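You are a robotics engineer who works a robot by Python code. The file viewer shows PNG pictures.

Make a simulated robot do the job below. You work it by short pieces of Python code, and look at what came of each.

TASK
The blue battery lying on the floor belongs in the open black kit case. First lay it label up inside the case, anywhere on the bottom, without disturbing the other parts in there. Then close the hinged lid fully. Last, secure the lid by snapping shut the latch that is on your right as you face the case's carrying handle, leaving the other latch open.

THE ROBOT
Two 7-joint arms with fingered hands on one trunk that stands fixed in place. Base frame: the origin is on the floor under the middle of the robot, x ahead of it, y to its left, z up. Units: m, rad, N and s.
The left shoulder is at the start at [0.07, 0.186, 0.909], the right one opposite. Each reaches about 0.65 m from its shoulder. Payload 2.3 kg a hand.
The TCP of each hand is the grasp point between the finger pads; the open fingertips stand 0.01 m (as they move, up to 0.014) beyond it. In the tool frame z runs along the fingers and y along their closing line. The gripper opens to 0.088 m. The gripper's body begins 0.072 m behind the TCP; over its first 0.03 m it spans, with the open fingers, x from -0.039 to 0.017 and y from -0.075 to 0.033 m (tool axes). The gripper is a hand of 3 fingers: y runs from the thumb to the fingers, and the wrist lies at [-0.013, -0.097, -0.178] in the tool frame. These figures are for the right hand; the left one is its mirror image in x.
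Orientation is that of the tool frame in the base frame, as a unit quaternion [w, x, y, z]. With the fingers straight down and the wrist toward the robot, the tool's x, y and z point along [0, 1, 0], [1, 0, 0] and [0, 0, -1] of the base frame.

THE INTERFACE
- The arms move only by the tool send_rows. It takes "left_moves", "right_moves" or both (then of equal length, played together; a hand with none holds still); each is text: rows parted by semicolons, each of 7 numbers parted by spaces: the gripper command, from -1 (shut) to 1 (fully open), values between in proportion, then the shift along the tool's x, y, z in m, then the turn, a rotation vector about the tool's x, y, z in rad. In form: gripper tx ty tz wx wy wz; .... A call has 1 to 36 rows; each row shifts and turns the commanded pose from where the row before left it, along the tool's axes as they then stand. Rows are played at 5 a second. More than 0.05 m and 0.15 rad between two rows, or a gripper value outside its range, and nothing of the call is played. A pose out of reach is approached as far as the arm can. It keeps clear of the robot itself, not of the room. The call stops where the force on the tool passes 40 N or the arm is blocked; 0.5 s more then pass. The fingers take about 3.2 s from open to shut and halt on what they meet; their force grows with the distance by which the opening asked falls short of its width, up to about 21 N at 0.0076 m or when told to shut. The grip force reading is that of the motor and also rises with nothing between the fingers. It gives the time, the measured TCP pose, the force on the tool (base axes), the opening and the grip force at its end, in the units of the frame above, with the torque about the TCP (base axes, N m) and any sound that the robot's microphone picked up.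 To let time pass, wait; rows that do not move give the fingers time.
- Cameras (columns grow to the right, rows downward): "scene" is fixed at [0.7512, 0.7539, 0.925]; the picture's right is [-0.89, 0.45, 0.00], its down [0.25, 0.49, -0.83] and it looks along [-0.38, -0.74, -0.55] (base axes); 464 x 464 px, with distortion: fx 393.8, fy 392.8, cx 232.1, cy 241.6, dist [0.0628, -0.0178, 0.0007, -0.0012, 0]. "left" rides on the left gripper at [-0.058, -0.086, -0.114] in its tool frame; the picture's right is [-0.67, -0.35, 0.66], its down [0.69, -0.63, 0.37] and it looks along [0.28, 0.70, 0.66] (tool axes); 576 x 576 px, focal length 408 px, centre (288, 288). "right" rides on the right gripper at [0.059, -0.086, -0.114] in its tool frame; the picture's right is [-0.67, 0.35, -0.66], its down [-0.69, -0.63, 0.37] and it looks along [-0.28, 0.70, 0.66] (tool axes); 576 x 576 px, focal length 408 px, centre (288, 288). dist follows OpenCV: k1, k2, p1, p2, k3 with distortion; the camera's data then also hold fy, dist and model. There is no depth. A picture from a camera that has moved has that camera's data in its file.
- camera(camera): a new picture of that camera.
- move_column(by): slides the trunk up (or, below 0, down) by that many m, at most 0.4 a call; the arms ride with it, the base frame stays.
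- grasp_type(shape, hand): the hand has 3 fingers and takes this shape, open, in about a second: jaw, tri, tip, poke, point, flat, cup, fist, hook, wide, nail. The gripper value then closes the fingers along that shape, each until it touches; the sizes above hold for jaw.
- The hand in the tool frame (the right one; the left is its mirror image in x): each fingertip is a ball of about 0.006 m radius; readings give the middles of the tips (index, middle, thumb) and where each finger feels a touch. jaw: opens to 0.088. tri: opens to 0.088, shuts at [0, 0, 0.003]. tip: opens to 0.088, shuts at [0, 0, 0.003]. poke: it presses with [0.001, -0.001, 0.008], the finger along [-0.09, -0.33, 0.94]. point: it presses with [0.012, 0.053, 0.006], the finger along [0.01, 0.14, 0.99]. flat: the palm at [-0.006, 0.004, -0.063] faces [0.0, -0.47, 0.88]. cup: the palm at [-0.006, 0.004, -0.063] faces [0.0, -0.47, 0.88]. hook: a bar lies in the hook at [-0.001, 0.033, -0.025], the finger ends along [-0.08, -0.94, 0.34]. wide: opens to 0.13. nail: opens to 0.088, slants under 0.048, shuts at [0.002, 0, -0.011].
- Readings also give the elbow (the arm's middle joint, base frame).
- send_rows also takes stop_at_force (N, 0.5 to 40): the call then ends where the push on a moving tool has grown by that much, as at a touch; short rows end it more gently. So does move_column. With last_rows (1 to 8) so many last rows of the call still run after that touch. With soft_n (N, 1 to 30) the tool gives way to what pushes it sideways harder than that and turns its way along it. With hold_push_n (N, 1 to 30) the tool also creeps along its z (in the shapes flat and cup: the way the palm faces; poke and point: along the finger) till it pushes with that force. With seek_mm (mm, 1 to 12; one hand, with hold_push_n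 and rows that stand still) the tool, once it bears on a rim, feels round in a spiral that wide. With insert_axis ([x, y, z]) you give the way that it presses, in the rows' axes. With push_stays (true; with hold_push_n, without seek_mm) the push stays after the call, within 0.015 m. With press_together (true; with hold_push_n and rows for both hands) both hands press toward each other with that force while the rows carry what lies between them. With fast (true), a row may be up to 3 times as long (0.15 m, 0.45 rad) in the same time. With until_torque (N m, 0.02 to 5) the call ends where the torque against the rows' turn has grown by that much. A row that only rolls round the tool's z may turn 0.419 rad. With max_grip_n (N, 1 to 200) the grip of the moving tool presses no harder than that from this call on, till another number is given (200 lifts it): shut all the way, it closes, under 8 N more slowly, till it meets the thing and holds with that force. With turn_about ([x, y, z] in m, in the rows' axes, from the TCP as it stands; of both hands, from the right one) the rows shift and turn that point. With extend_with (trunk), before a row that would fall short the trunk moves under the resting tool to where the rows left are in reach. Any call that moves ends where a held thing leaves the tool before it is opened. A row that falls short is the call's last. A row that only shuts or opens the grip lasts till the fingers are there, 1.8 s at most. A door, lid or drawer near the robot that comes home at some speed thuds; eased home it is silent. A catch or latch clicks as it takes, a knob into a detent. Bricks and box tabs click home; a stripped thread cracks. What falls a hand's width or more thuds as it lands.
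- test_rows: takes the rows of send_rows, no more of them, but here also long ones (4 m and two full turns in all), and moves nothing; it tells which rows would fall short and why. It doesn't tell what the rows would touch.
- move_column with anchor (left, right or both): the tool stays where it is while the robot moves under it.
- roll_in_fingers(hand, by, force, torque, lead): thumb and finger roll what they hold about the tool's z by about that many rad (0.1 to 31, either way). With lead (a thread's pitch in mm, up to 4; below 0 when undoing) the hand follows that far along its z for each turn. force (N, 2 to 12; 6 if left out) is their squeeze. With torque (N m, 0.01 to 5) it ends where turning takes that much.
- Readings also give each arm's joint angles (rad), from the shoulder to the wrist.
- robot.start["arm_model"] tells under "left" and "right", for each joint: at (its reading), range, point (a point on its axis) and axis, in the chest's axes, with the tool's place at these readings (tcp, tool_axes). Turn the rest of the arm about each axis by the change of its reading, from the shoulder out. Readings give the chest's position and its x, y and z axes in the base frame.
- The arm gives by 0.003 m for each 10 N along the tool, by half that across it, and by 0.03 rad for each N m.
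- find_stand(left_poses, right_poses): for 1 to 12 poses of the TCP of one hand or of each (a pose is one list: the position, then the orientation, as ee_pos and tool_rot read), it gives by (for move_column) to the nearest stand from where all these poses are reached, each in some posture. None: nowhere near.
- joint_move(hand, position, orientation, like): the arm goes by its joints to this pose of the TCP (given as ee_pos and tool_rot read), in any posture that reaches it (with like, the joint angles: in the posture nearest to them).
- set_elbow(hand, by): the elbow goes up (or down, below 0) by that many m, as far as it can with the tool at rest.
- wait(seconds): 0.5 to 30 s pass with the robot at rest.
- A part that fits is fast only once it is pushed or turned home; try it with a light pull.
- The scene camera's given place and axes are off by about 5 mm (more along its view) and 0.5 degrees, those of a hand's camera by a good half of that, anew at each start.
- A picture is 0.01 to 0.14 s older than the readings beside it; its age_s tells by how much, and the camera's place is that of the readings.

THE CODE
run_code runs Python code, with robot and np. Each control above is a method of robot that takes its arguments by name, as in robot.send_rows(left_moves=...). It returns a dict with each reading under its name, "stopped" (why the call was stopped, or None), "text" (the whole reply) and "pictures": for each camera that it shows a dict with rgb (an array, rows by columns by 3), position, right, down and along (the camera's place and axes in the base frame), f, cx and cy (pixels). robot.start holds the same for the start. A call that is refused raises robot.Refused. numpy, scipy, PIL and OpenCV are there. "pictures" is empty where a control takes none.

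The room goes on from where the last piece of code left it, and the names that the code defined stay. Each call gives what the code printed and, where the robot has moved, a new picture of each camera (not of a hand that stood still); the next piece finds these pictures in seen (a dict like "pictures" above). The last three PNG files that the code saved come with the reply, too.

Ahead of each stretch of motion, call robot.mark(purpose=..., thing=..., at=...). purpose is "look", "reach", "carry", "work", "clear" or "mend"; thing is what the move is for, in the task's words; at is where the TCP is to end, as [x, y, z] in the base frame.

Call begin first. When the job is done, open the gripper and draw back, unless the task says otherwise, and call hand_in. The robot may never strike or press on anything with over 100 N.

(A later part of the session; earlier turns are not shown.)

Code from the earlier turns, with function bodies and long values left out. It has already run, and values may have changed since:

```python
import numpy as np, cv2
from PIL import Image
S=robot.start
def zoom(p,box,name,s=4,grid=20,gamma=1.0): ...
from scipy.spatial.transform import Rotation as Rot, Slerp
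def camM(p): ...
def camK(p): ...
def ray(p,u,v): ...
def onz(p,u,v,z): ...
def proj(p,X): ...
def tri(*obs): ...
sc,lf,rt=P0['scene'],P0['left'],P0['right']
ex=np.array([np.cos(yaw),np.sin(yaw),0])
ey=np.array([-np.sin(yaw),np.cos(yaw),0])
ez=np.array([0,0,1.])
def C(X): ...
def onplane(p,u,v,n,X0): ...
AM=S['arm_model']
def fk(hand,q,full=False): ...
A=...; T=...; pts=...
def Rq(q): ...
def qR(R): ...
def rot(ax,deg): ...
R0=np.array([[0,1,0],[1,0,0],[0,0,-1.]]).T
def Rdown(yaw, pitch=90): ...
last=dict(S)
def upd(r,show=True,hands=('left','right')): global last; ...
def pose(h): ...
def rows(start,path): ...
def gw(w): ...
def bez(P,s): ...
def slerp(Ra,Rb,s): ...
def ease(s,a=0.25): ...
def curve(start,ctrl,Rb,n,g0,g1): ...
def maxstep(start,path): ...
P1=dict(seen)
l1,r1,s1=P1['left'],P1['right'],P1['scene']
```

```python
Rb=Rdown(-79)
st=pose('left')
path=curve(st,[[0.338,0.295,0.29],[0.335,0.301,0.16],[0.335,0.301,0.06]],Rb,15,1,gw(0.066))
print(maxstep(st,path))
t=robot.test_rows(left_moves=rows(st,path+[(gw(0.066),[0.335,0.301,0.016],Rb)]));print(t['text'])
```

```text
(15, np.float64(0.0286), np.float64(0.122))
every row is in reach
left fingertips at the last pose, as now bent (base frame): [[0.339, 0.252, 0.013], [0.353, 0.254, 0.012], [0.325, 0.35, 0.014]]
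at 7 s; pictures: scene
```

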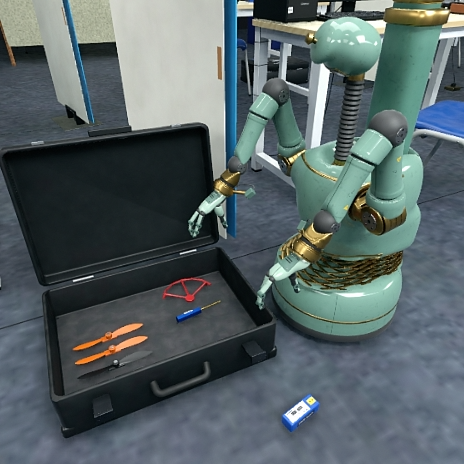

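```python
robot.mark(purpose='reach',thing='blue battery',at=[0.335,0.301,0.016])
r=upd(robot.send_rows(left_moves=rows(st,path)),hands=('left',))
```

```text
t: 10.2
left_ee_pos: [0.3356, 0.302, 0.059]
left_tool_rot: [0.0, 0.995, 0.099, 0.001]
left_contact_force: [-0.1, 0.4, -0.4]
left_ft_torque: [-0.06, 0.0, -0.01]
left_width: 0.0669
left_finger_force: 0.0
left_shape: jaw
left_fingertips: [[-0.0043, 0.0391, 0.0025], [0.0084, 0.0392, 0.0034], [0.0005, -0.0396, 0.0036]]
left_joint angles: [1.253, 1.009, 0.857, 1.091, -0.188, -0.799, -2.197]
left_elbow: [0.195, 0.3696, 0.4051]
left joints allow a turn about the tool's z of: [0.873, -4.712]
trunk travel left (down, up): [-0.017, 0.823]
chest position: [0.0013, 0.0007, 0.4591]
at 10 s; pictures: scene, left
```

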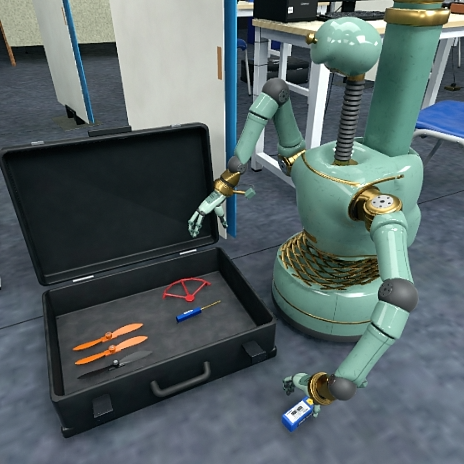

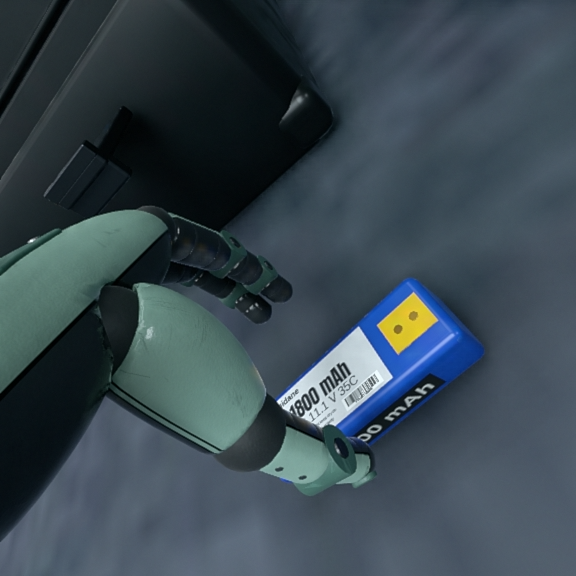

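```python
P2=dict(seen);l2=P2['left']
a=tri((l2,358,326),(l1,460,542.5));b=tri((l2,393,376),(l1,438.5,565));print(a,b)
print(tri((l2,376,324),(l1,461,555)),tri((l2,397,354),(l1,449,568)))
print([onz(l2,u,v,0.029) for u,v in [(411,277),(461,333),(276,400),(335,427)]],[onz(l2,u,v,0.002) for u,v in [(486,354),(375,446)]])
zoom(l2,(20,80,160,230),'a.png',6,10,gamma=0.5)
zoom(l2,(0,0,350,250),'b.png',3,20,gamma=0.5)
```

```text
(array([0.3196, 0.2844, 0.0308]), [0.0007, 0.0007]) (array([0.3141, 0.3118, 0.0308]), [0.0012, 0.0012])
(array([0.3116, 0.289 , 0.0318]), [0.001, 0.001]) (array([0.3088, 0.3047, 0.0309]), [0.0009, 0.0009])
[array([0.2897, 0.2771, 0.029 ]), array([0.2835, 0.3089, 0.029 ]), array([0.3723, 0.2933, 0.029 ]), array([0.3451, 0.3179, 0.029 ])] [array([0.2839, 0.3093, 0.002 ]), array([0.3444, 0.323 , 0.002 ])]
at 10 s; pictures: a.png, b.png
```

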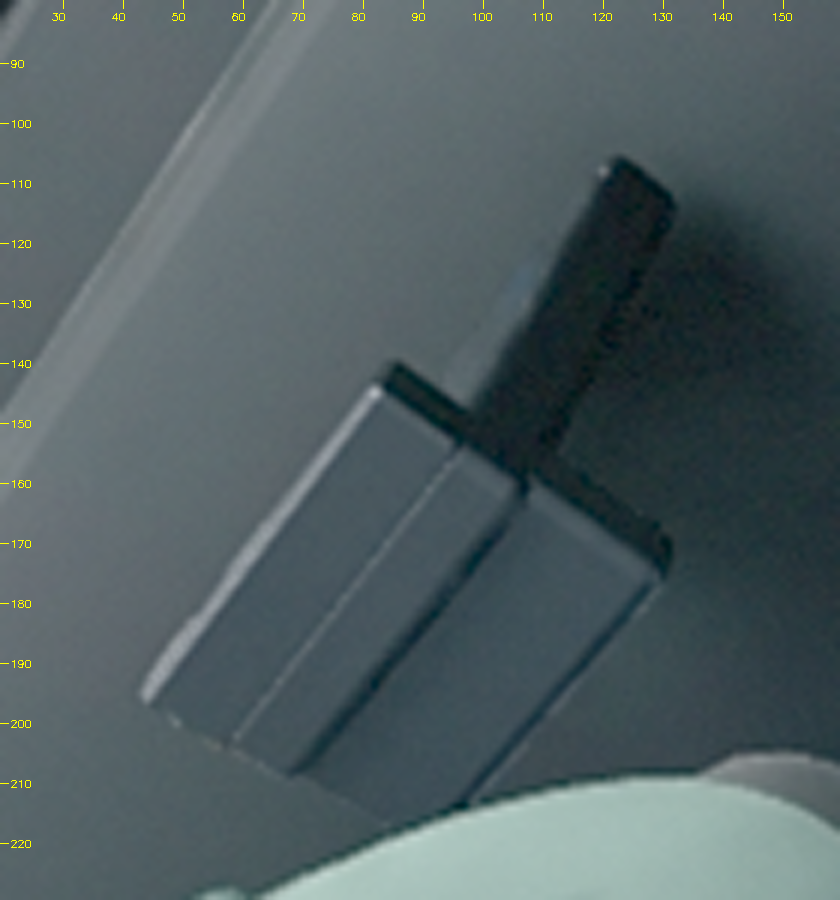

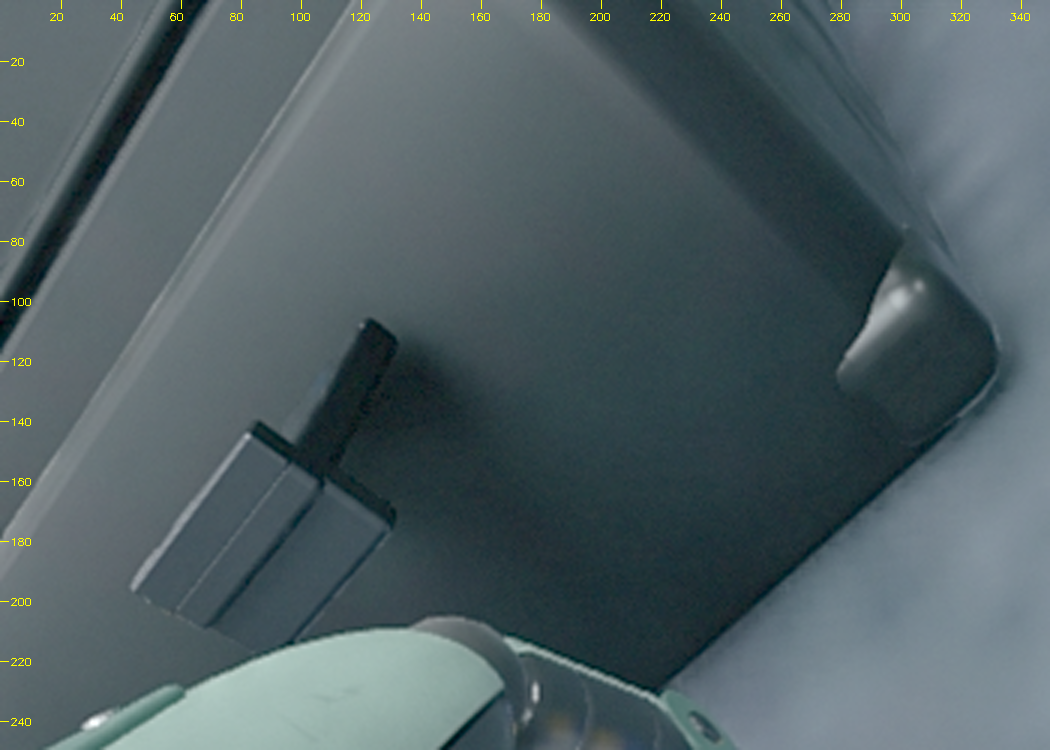

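```python
st=pose('left')
g=gw(0.066)
path=curve(st,[[0.336,0.3022,0.019]],Rb,5,g,gw(0.056))
path+=[(-1,path[-1][1],Rb)]
r=upd(robot.send_rows(left_moves=rows(st,path),max_grip_n=14),hands=('left',))
```

```text
t: 13.6
left_ee_pos: [0.3333, 0.3018, 0.0176]
left_tool_rot: [0.001, 0.995, 0.095, 0.0]
left_contact_force: [-0.2, 0.2, -0.3]
left_ft_torque: [0.02, 0.0, -0.03]
left_width: 0.0293
left_finger_force: 14.0
left_shape: jaw
left_fingertips: [[-0.0051, 0.0191, 0.0026], [0.0093, 0.0198, 0.0031], [0.0002, -0.0241, 0.0026]]
left_touch: [[-0.0051, 0.0165, 0.0029], [0.0091, 0.0159, 0.0034], [0.0006, -0.02, 0.0028]]
left_joint angles: [1.021, 0.846, 0.953, 0.775, -0.066, -0.897, -2.323]
left_elbow: [0.203, 0.3466, 0.3604]
left joints allow a turn about the tool's z of: [0.175, -0.873]
trunk travel left (down, up): [-0.017, 0.823]
chest position: [0.0014, 0.0007, 0.4591]
at 14 s; pictures: scene, left
```

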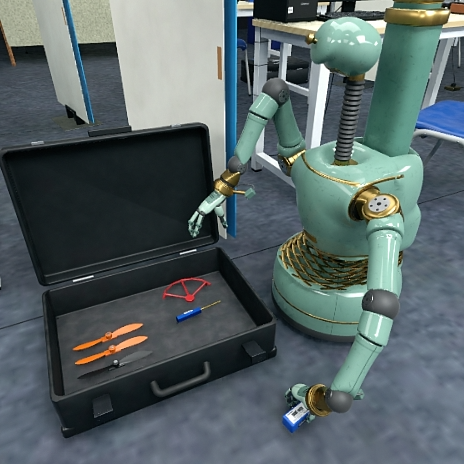

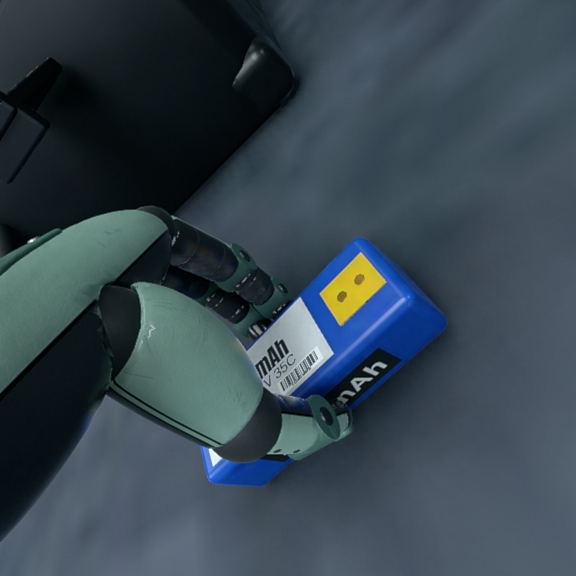

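```python
P3=dict(seen);l3=P3['left']
from scipy.interpolate import BSpline
def spline(start,ctrl,Rb,n,g0,g1,rs=(0,1),gs=(0,1),a=0.2):
    p,R=start;P=np.array([p]+list(ctrl),float);k=min(3,len(P)-1)
    kn=np.r_[[0]*k,np.linspace(0,1,len(P)-k+1),[1]*k]
    u=np.linspace(0,1,600);X=BSpline(kn,P,k)(u);L=np.r_[0,np.cumsum(np.linalg.norm(np.diff(X,axis=0),axis=1))];L/=L[-1]
    out=[]
    for i in range(1,n+1):
        s=ease(i/n,a);x=np.array([np.interp(s,L,X[:,j]) for j in range(3)])
        out.append((g0+(g1-g0)*float(np.clip((s-gs[0])/(gs[1]-gs[0]),0,1)),x,slerp(R,Rb,ease((s-rs[0])/(rs[1]-rs[0]),0.15))))
    return out
st=pose('left');Rp=Rdown(-55)
path=spline(st,[[0.333,0.302,0.10],[0.34,0.29,0.23],[0.385,0.15,0.25],[0.435,0.0,0.24],[0.435,0.0,0.16],[0.435,0.0,0.105]],Rp,24,-1,-1,rs=(0.1,0.8))
print(maxstep(st,path));print(np.array([p[1] for p in path]))
t=robot.test_rows(left_moves=rows(st,path+[(-1,[0.435,0,0.06],Rp)]));print(t['text'])
if t['text'].startswith('every'):
    robot.mark(purpose='carry',thing='blue battery',at=[0.435,0.0,0.065])
    r=upd(robot.send_rows(left_moves=rows(st,path)),hands=('left',))
```

```text
(24, np.float64(0.0306), np.float64(0.037))
[[0.3333 0.3018 0.0208]
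 [0.3333 0.3018 0.0303]
 [0.3334 0.3016 0.0463]
 [0.3337 0.3009 0.0685]
 [0.3345 0.2991 0.097 ]
 [0.336  0.2956 0.1273]
 [0.3385 0.2894 0.1571]
 [0.3425 0.2789 0.1855]
 [0.3485 0.2618 0.2101]
 [0.3564 0.2381 0.2274]
 [0.3654 0.2108 0.2375]
 [0.3748 0.1822 0.2427]
 [0.3843 0.1532 0.2448]
 [0.3938 0.1241 0.2454]
 [0.4034 0.0951 0.2441]
 [0.4129 0.0664 0.24  ]
 [0.4221 0.0388 0.2307]
 [0.4296 0.0162 0.212 ]
 [0.4334 0.0047 0.1842]
 [0.4347 0.001  0.1559]
 [0.4349 0.0002 0.1337]
 [0.435  0.     0.1177]
 [0.435  0.     0.1082]
 [0.435  0.     0.105 ]]
every row is in reach
left fingertips at the last pose, as now bent (base frame): [[0.442, -0.019, 0.058], [0.454, -0.012, 0.058], [0.422, 0.019, 0.058]]
t: 18.7
left_ee_pos: [0.4354, -0.0025, 0.1055]
left_tool_rot: [0.0, 0.954, 0.299, -0.002]
left_contact_force: [0.5, 0.9, -1.7]
left_ft_torque: [0.02, -0.02, 0.02]
left_width: 0.0287
left_finger_force: 13.9
left_shape: jaw
left_fingertips: [[-0.0051, 0.0191, 0.0026], [0.0093, 0.0198, 0.0031], [0.0002, -0.0241, 0.0026]]
left_touch: [[-0.0052, 0.0161, 0.0025], [0.0082, 0.0163, 0.0031], [0.0005, -0.0201, 0.003]]
left_joint angles: [1.62, 0.045, 0.543, 1.311, -0.527, 0.033, -0.55]
left_elbow: [0.2998, 0.1847, 0.4512]
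left joints allow a turn about the tool's z of: [0.698, -0.524]
trunk travel left (down, up): [-0.017, 0.823]
chest position: [0.002, -0.0003, 0.459]
at 19 s; pictures: scene, left
```

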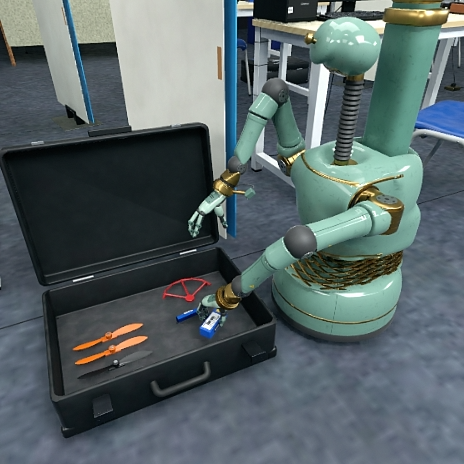

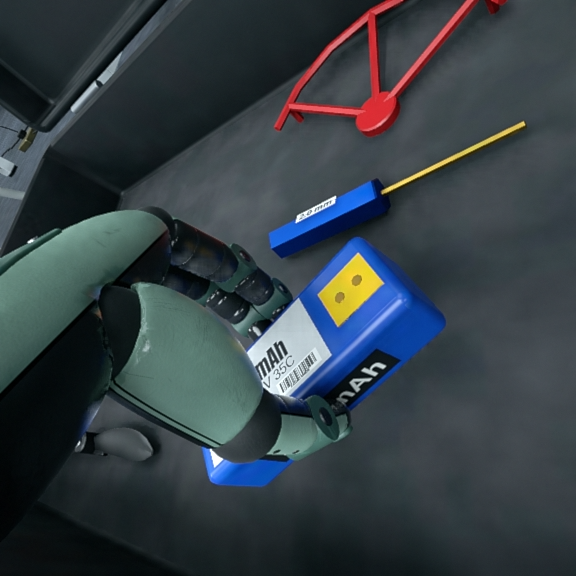

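```python
P4=dict(seen);l4=P4['left']
print(tri((l4,525,123),(r1,9,440)),tri((l4,378,111),(r1,139,403)))
st=pose('left')
path=[(-1,st[0]+[0,0,-0.005*i],Rp) for i in range(1,12)]
r=upd(robot.send_rows(left_moves=rows(st,path),stop_at_force=3),hands=('left',))
```

```text
(array([ 0.3541, -0.1143,  0.058 ]), [0.0028, 0.0028]) (array([ 0.4326, -0.1772,  0.0526]), [0.0013, 0.0013])
t: 21.5
left_ee_pos: [0.437, 0.001, 0.0587]
left_tool_rot: [-0.002, 0.954, 0.299, 0.001]
left_contact_force: [0.5, -0.4, -0.4]
left_ft_torque: [-0.03, 0.0, -0.02]
left_width: 0.0287
left_finger_force: 13.9
left_shape: jaw
left_fingertips: [[-0.0051, 0.0191, 0.0026], [0.0089, 0.0193, 0.003], [0.0002, -0.0241, 0.0026]]
left_touch: [[-0.0048, 0.0164, 0.0028], [0.0091, 0.015, 0.0028], [0.0003, -0.02, 0.003]]
left_joint angles: [1.382, 0.044, 0.634, 1.061, -0.604, -0.024, -0.625]
left_elbow: [0.2921, 0.1811, 0.3974]
left joints allow a turn about the tool's z of: [0.524, -1.571]
trunk travel left (down, up): [-0.018, 0.822]
chest position: [0.0018, -0.0003, 0.4589]
stopped in row 11 (left hand): the force on the tool changed by as much as was asked; the commanded pose now lies on the row's line, as far along as the tool got
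at 22 s; pictures: scene, left
```

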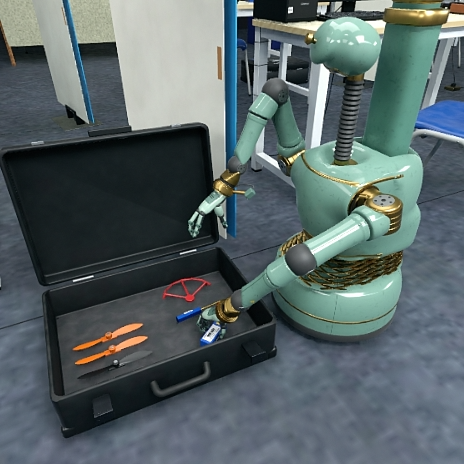

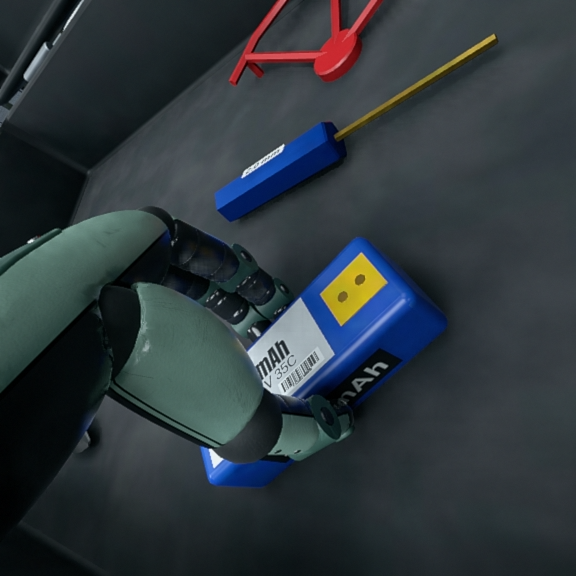

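```python
P5=dict(seen);l5=P5['left']
def multi(items,name,cols=3):
    ims=[]
    for p,(u,v),h in items:
        u0=int(np.clip(u-h,0,p['rgb'].shape[1]-2*h));v0=int(np.clip(v-h,0,p['rgb'].shape[0]-2*h))
        zoom(p,(u0,v0,u0+2*h,v0+2*h),'/tmp/t.bmp',s=200//h,grid=10 if h<=25 else 20,gamma=0.65);ims.append(np.array(Image.open('/tmp/t.bmp')))
    while len(ims)%cols: ims.append(ims[0]*0)
    Image.fromarray(np.vstack([np.hstack(ims[i:i+cols]) for i in range(0,len(ims),cols)])).save(name)
multi([(l4,(90,92),40),(l5,(35,70),40),(r1,(272,520),50),(r1,(358,292),25),(rt,(200,351),25),(rt,(82,515),25),(sc,(83,278),20),(sc,(188,251),20),(l3,(40,110),100)],'a.png')
```

```text
at 22 s; pictures: a.png
```

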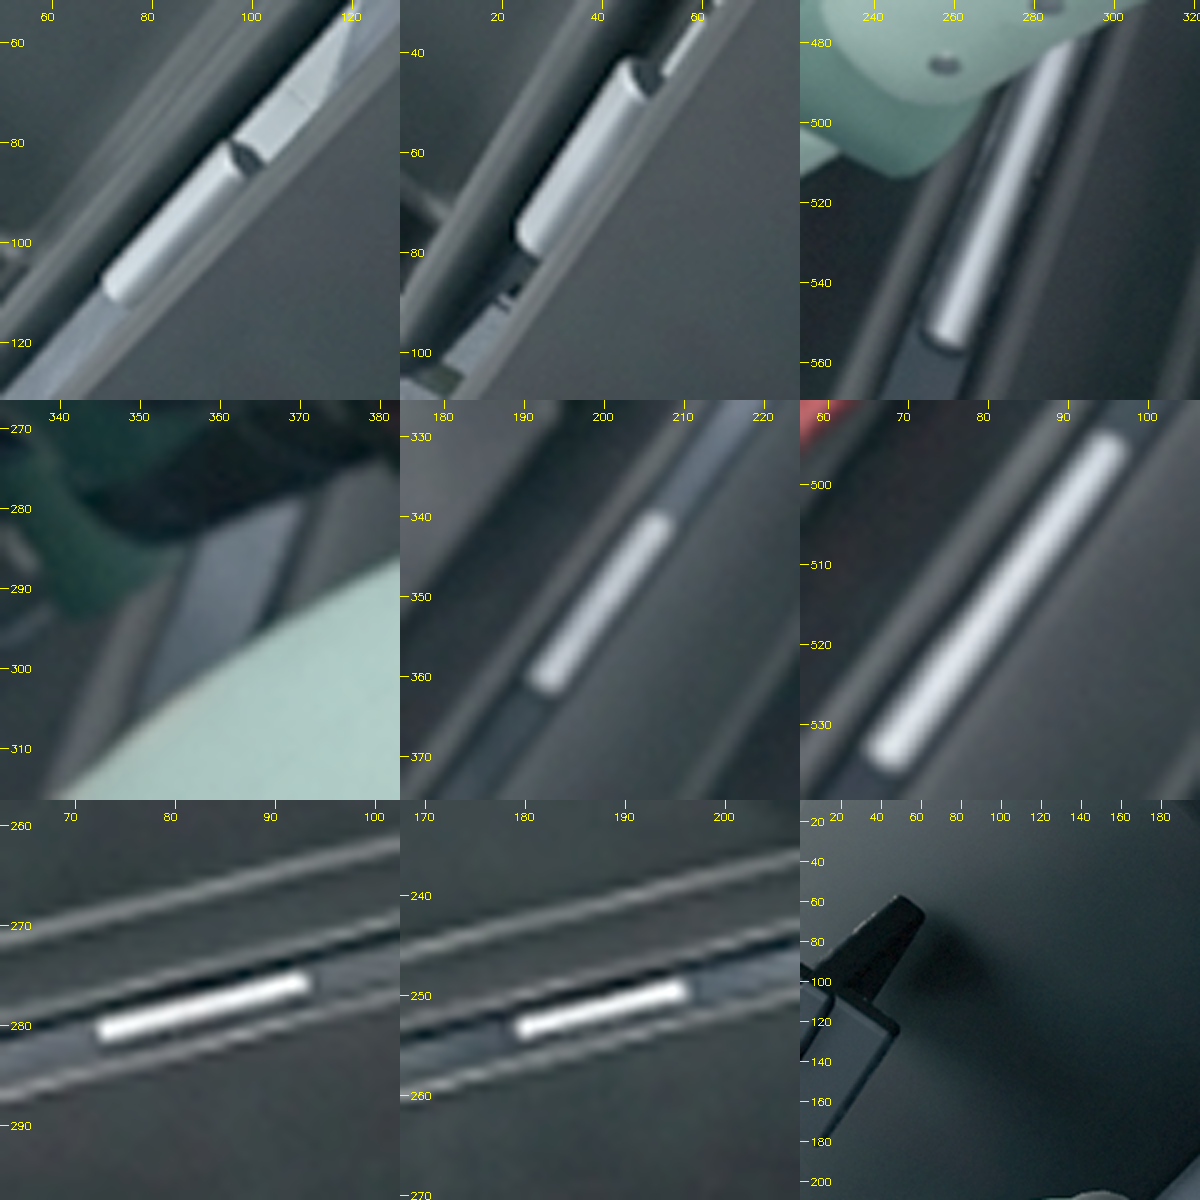

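```python
VW={'sc':(sc,'s'),'lf':(lf,'l'),'rt':(rt,'r'),'l1':(l1,'l'),'r1':(r1,'r'),'l2':(l2,'l'),'l3':(l3,'l'),'l4':(l4,'l'),'l5':(l5,'l')}
OB={
'hubO1':{'sc':(108,334.5),'rt':(110,316.5),'l1':(516,11),'r1':(235,211)},
'hubO2':{'sc':(111.7,347.3),'rt':(89,298.5),'lf':(557.5,222.5),'l1':(479,50),'r1':(206,179)},
'hubB1':{'sc':(115.2,361.3),'rt':(67,279.5),'lf':(534,242),'l1':(442,88),'r1':(175,145)},
'hubB2':{'rt':(45,259),'lf':(510,260.5),'l1':(409,121),'r1':(142,109)},
'red':{'sc':(189.5,297.5),'rt':(25,452),'r1':(139,403),'l4':(376,112),'l5':(335,53)},
'sdtip':{'sc':(220,300.5),'r1':(9,440),'l4':(525,123),'l5':(496,37)},
'hF1':{'sc':(72.6,281),'rt':(207.3,340.3),'l4':(73,110),'l5':(26.5,78)},
'hF2':{'sc':(94,276),'rt':(192.3,361.5),'l4':(99,83.3),'l5':(49.5,45)},
'hN1':{'sc':(179.3,253.8),'rt':(96,494)},
'hN2':{'sc':(196.6,249.8),'rt':(66.8,535),'r1':(258,554.5)},
'lab1':{'l1':(460,542.5),'l2':(358,326),'sc':(302.5,399.5)},
'lab2':{'l1':(438.5,565),'l2':(393,376),'sc':(310,408.3)},
'latA':{'l1':(437.3,354.3),'l2':(44,196.5),'sc':(251.3,356.3),'lf':(561.5,430.5)},
'latB':{'l1':(469.3,397),'l2':(83,144.5),'sc':(265,351.3)},
'latC':{'l1':(549,348.5),'l2':(122.5,105),'l3':(50.5,57),'sc':(255,340.5)},
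'latD':{'l1':(479,403.5),'l2':(130.5,176),'l3':(49,124)},
}
def sheet(OB,name,h=12,s=7):
    ims=[]
    for n,o in OB.items():
        for v,(u,w) in o.items():
            im=VW[v][0]['rgb'];M=np.array([[s,0,h*s-u*s],[0,s,h*s-w*s]],float)
            t=cv2.warpAffine(im,M,(2*h*s,2*h*s),flags=cv2.INTER_CUBIC);t=(255*(t/255.)**0.65).astype(np.uint8)
            cv2.drawMarker(t,(h*s,h*s),(0,255,0),0,10,1);cv2.putText(t,n+' '+v,(2,12),0,0.4,(255,255,0),1);ims.append(t)
    while len(ims)%8: ims.append(ims[0]*0)
    Image.fromarray(np.vstack([np.hstack(ims[i:i+8]) for i in range(0,len(ims),8)])).save(name)
sheet(OB,'a.png')
```

```text
at 22 s; pictures: a.png
```

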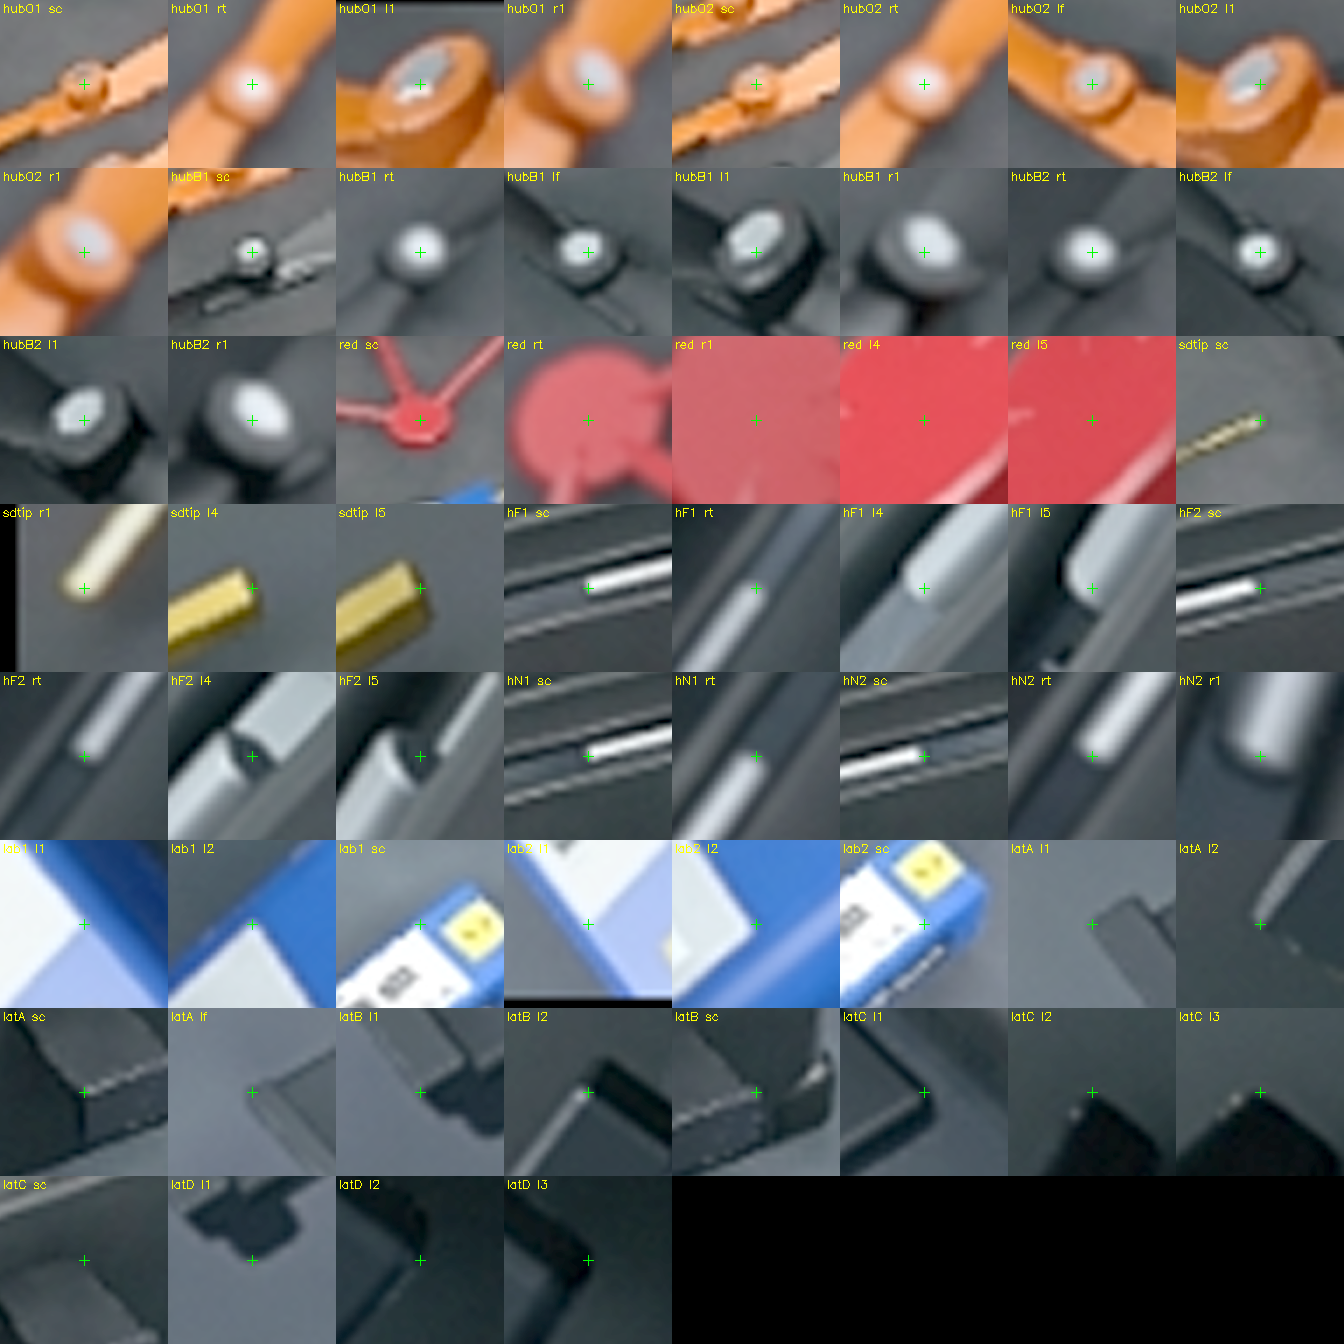

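```python
OB['hubO1'].update(l1=(516,9.7),r1=(236,209.7));OB['hubO2'].update(l1=(478.3,48.7),r1=(206.5,177.7),lf=(557.3,222))
OB['hubB1'].update(l1=(441.7,86.3),r1=(176,143.8),lf=(533.2,241.5),rt=(67,279));OB['hubB2'].update(l1=(408.2,119.6),r1=(143.2,107.7),rt=(44.6,258.6))
OB['sdtip'].update(r1=(8.5,441),l4=(525,123.5),l5=(495.5,38));OB['latC'].update(sc=(255.5,340.7));OB['latD'].update(l3=(46.5,124.5))
from scipy.optimize import least_squares
def corr(p,d):
    M=camM(p);q=dict(p);q['position']=np.array(p['position'])+M@d[:3];M2=M@Rot.from_rotvec(d[3:]).as_matrix()
    q['right'],q['down'],q['along']=M2.T;return q
def ba():
    global CD,PT
    names=list(OB);X0=[tri(*[(VW[v][0],*uv) for v,uv in OB[n].items()])[0] for n in names]
    sg={'s':np.r_[.004,.004,.008,[0.007]*3],'l':np.r_[.002,.002,.004,[0.004]*3],'r':np.r_[.002,.002,.004,[0.004]*3]}
    def f(x):
        d={k:x[6*i:6*i+6] for i,k in enumerate('slr')};V={v:corr(p,d[k]) for v,(p,k) in VW.items()}
        res=[d[k]/sg[k] for k in 'slr']
        for i,n in enumerate(names):
            X=x[18+3*i:21+3*i]
            for v,uv in OB[n].items():
                s=np.hypot(0.5,400*0.0006/np.linalg.norm(X-V[v]['position']))
                res.append((proj(V[v],X)[0]-uv)/s)
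        return np.concatenate(res)
    s=least_squares(f,np.r_[np.zeros(18),np.ravel(X0)],loss='soft_l1',x_scale=0.003)
    CD={k:s.x[6*i:6*i+6] for i,k in enumerate('slr')};PT={n:s.x[18+3*i:21+3*i] for i,n in enumerate(names)}
    sd=np.sqrt(np.diag(np.linalg.inv(s.jac.T@s.jac)))
    print('rms',np.sqrt(np.mean(s.fun**2)),CD)
    for i,n in enumerate(names): print(n,PT[n],sd[18+3*i:21+3*i])
OB['latFA']={'sc':(94,417),'lf':(421,272),'rt':(22.5,167),'l1':(282,148)}
OB['tabN']={'sc':(130.5,126),'rt':(357,463)}
ba()
def V(v): return corr(VW[v][0],CD[VW[v][1]])
```

```text
rms 0.606365676328081 {'s': array([ 0.0001,  0.0002, -0.0049, -0.0021, -0.0045, -0.0016]), 'l': array([-0.    ,  0.001 , -0.001 , -0.0008,  0.0012,  0.0032]), 'r': array([ 0.0003, -0.0009,  0.0057, -0.0061,  0.0098,  0.0002])}
hubO1 [ 0.7125 -0.1344  0.0571] [0.0018 0.0015 0.0023]
hubO2 [ 0.7135 -0.0795  0.0577] [0.0016 0.0013 0.0023]
hubB1 [ 0.7156 -0.0242  0.0578] [0.0015 0.0013 0.0023]
hubB2 [0.7171 0.0307 0.0589] [0.0018 0.0013 0.0025]
red [ 0.4382 -0.1842  0.0461] [0.0012 0.0015 0.0022]
sdtip [ 0.3568 -0.1194  0.051 ] [0.001  0.0014 0.0024]
hF1 [ 0.7655 -0.3096  0.1478] [0.0018 0.0015 0.0021]
hF2 [ 0.7039 -0.3082  0.1466] [0.0018 0.0015 0.002 ]
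hN1 [ 0.4253 -0.2958  0.1498] [0.0016 0.0019 0.0034]
hN2 [ 0.3645 -0.2942  0.1492] [0.0014 0.0019 0.0028]
lab1 [0.3184 0.286  0.0314] [0.0007 0.0008 0.0022]
lab2 [0.3134 0.3133 0.0308] [0.0007 0.0007 0.0023]
latA [0.4109 0.1833 0.1332] [0.0008 0.0009 0.002 ]
latB [0.3717 0.185  0.1332] [0.0007 0.001  0.0019]
latC [0.3706 0.1247 0.1167] [0.0008 0.0011 0.0019]
latD [0.372  0.1866 0.1091] [0.0007 0.001  0.002 ]
latFA [0.7916 0.1691 0.1311] [0.0014 0.0014 0.0022]
tabN [ 0.5027 -0.3987  0.5662] [0.0021 0.0025 0.0027]
at 22 s; pictures: none, as the robot has not moved
```

```python
H=np.array([0.5648,-0.302,0.147])
def W(c): return H+ex*c[0]+ey*c[1]+ez*c[2]
def Lid(th,x,rad,n):
    t=np.radians(th);return W([x,rad*np.cos(t)-n*np.sin(t),rad*np.sin(t)+n*np.cos(t)])
def inLid(th,X):
    c=C(X);t=np.radians(th);return np.array([c[0],c[1]*np.cos(t)+c[2]*np.sin(t),-c[1]*np.sin(t)+c[2]*np.cos(t)])
for n in ('latA','latB','latC','latD','latFA','hF1','hN2'): print(n,C(PT[n]))
# front rim outer edge: line seen in l2, points in sc
o,d1=ray(V('l2'),123,0);_,d2=ray(V('l2'),0,190);nn=np.cross(d1,d2)
print('rim',[C(onplane(V('sc'),u,v,nn,o)) for u,v in [(230,338.5),(160,364),(70,395.5)]])
print('rim l1',[C(onplane(V('l1'),u,v,nn,o)) for u,v in [(575,355),(493,280)]])
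for th in (100,101,102):
    nrm=Lid(th,0,0,1)-H
    print(th,inLid(th,PT['tabN']),[inLid(th,onplane(V('sc'),u,v,nrm,H)) for u,v in [(208.5,135),(218,235),(0,170),(38,278),(150,130.5),(60,142)]])
    print('   ',[inLid(th,onplane(V('rt'),u,v,nrm,H)) for u,v in [(232,314),(300,299),(290,575),(323,470)]])
def overlay(p,segs,name,box=None,s=2,gamma=0.6):
    if box is None: box=(0,0,p['rgb'].shape[1],p['rgb'].shape[0])
    zoom(p,box,'/tmp/t.bmp',s,20,gamma);im=np.array(Image.open('/tmp/t.bmp'))
    for a,b in segs:
        X=np.linspace(a,b,60);c=(X-p['position'])@camM(p);ok=(c[:,2]>0.02)&(np.abs(c[:,:2]).max(1)<c[:,2])
        if ok.any():
            for u,v in (proj(p,X[ok])-box[:2]+0.5)*s: cv2.circle(im,(int(u),int(v)),1 if np.allclose(a,b) else 0,(255,0,0),2)
    Image.fromarray(im).save(name)
def boxsegs(f,lo,hi):
    import itertools
    cs=list(itertools.product(*zip(lo,hi)));return [(f(*a),f(*b)) for a,b in itertools.combinations(cs,2) if sum(i!=j for i,j in zip(a,b))==1]
def lidsegs(th): return boxsegs(lambda *a:Lid(th,*a),(-0.287,0.008,0),(0.287,0.415,0.048))+boxsegs(lambda *a:Lid(th,*a),(-0.06,0.415,0.022),(0.06,0.43,0.03))
sg=lidsegs(100)+boxsegs(lambda *a:W(a),(-0.287,0.008,-0.147),(0.287,0.415,0))
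overlay(V('sc'),sg,'a.png',(0,100,340,450),3);overlay(V('rt'),sg,'b.png',(0,150,420,576),3)
```

```text
latA [-0.1724  0.4791 -0.0138]
latB [-0.2116  0.4792 -0.0138]
latC [-0.2105  0.419  -0.0303]
latD [-0.2114  0.4808 -0.0379]
latFA [ 0.2085  0.4794 -0.0159]
hF1 [0.2009 0.0002 0.0008]
hN2 [-0.2005  0.0001  0.0022]
rim [array([-0.1439,  0.4101, -0.0047]), array([ 0.0438,  0.4118, -0.0059]), array([ 0.2488,  0.4085, -0.0078])]
rim l1 [array([-0.2306,  0.4114, -0.0039]), array([-0.1581,  0.4128, -0.0043])]
100 [-0.0583  0.4301  0.0247] [array([-0.286 ,  0.3781, -0.    ]), array([-0.2852,  0.0364, -0.    ]), array([0.293 , 0.3632, 0.    ]), array([ 0.2876,  0.0386, -0.    ]), array([-0.107 ,  0.4144,  0.    ]), array([ 0.1372,  0.4141, -0.    ])]
    [array([0.2822, 0.022 , 0.    ]), array([ 0.2659,  0.2242, -0.    ]), array([-0.1821,  0.4116, -0.    ]), array([-0.0832,  0.4095, -0.    ])]
101 [-0.0583  0.4304  0.0172] [array([-0.2884,  0.377 ,  0.    ]), array([-0.2854,  0.0361, -0.    ]), array([0.2938, 0.362 , 0.    ]), array([0.2877, 0.0383, 0.    ]), array([-0.1085,  0.4134,  0.    ]), array([0.1371, 0.4132, 0.    ])]
    [array([0.2828, 0.0212, 0.    ]), array([0.2723, 0.2189, 0.    ]), array([-0.18  ,  0.4058,  0.    ]), array([-0.0789,  0.4037,  0.    ])]
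102 [-0.0583  0.4307  0.0097] [array([-0.2908,  0.3761, -0.    ]), array([-0.2856,  0.0358,  0.    ]), array([0.2946, 0.361 , 0.    ]), array([0.2878, 0.038 , 0.    ]), array([-0.1101,  0.4126,  0.    ]), array([0.137 , 0.4123, 0.    ])]
    [array([ 0.2834,  0.0205, -0.    ]), array([0.2785, 0.2139, 0.    ]), array([-0.1779,  0.4002,  0.    ]), array([-0.0747,  0.3981,  0.    ])]
at 22 s; pictures: a.png, b.png
```

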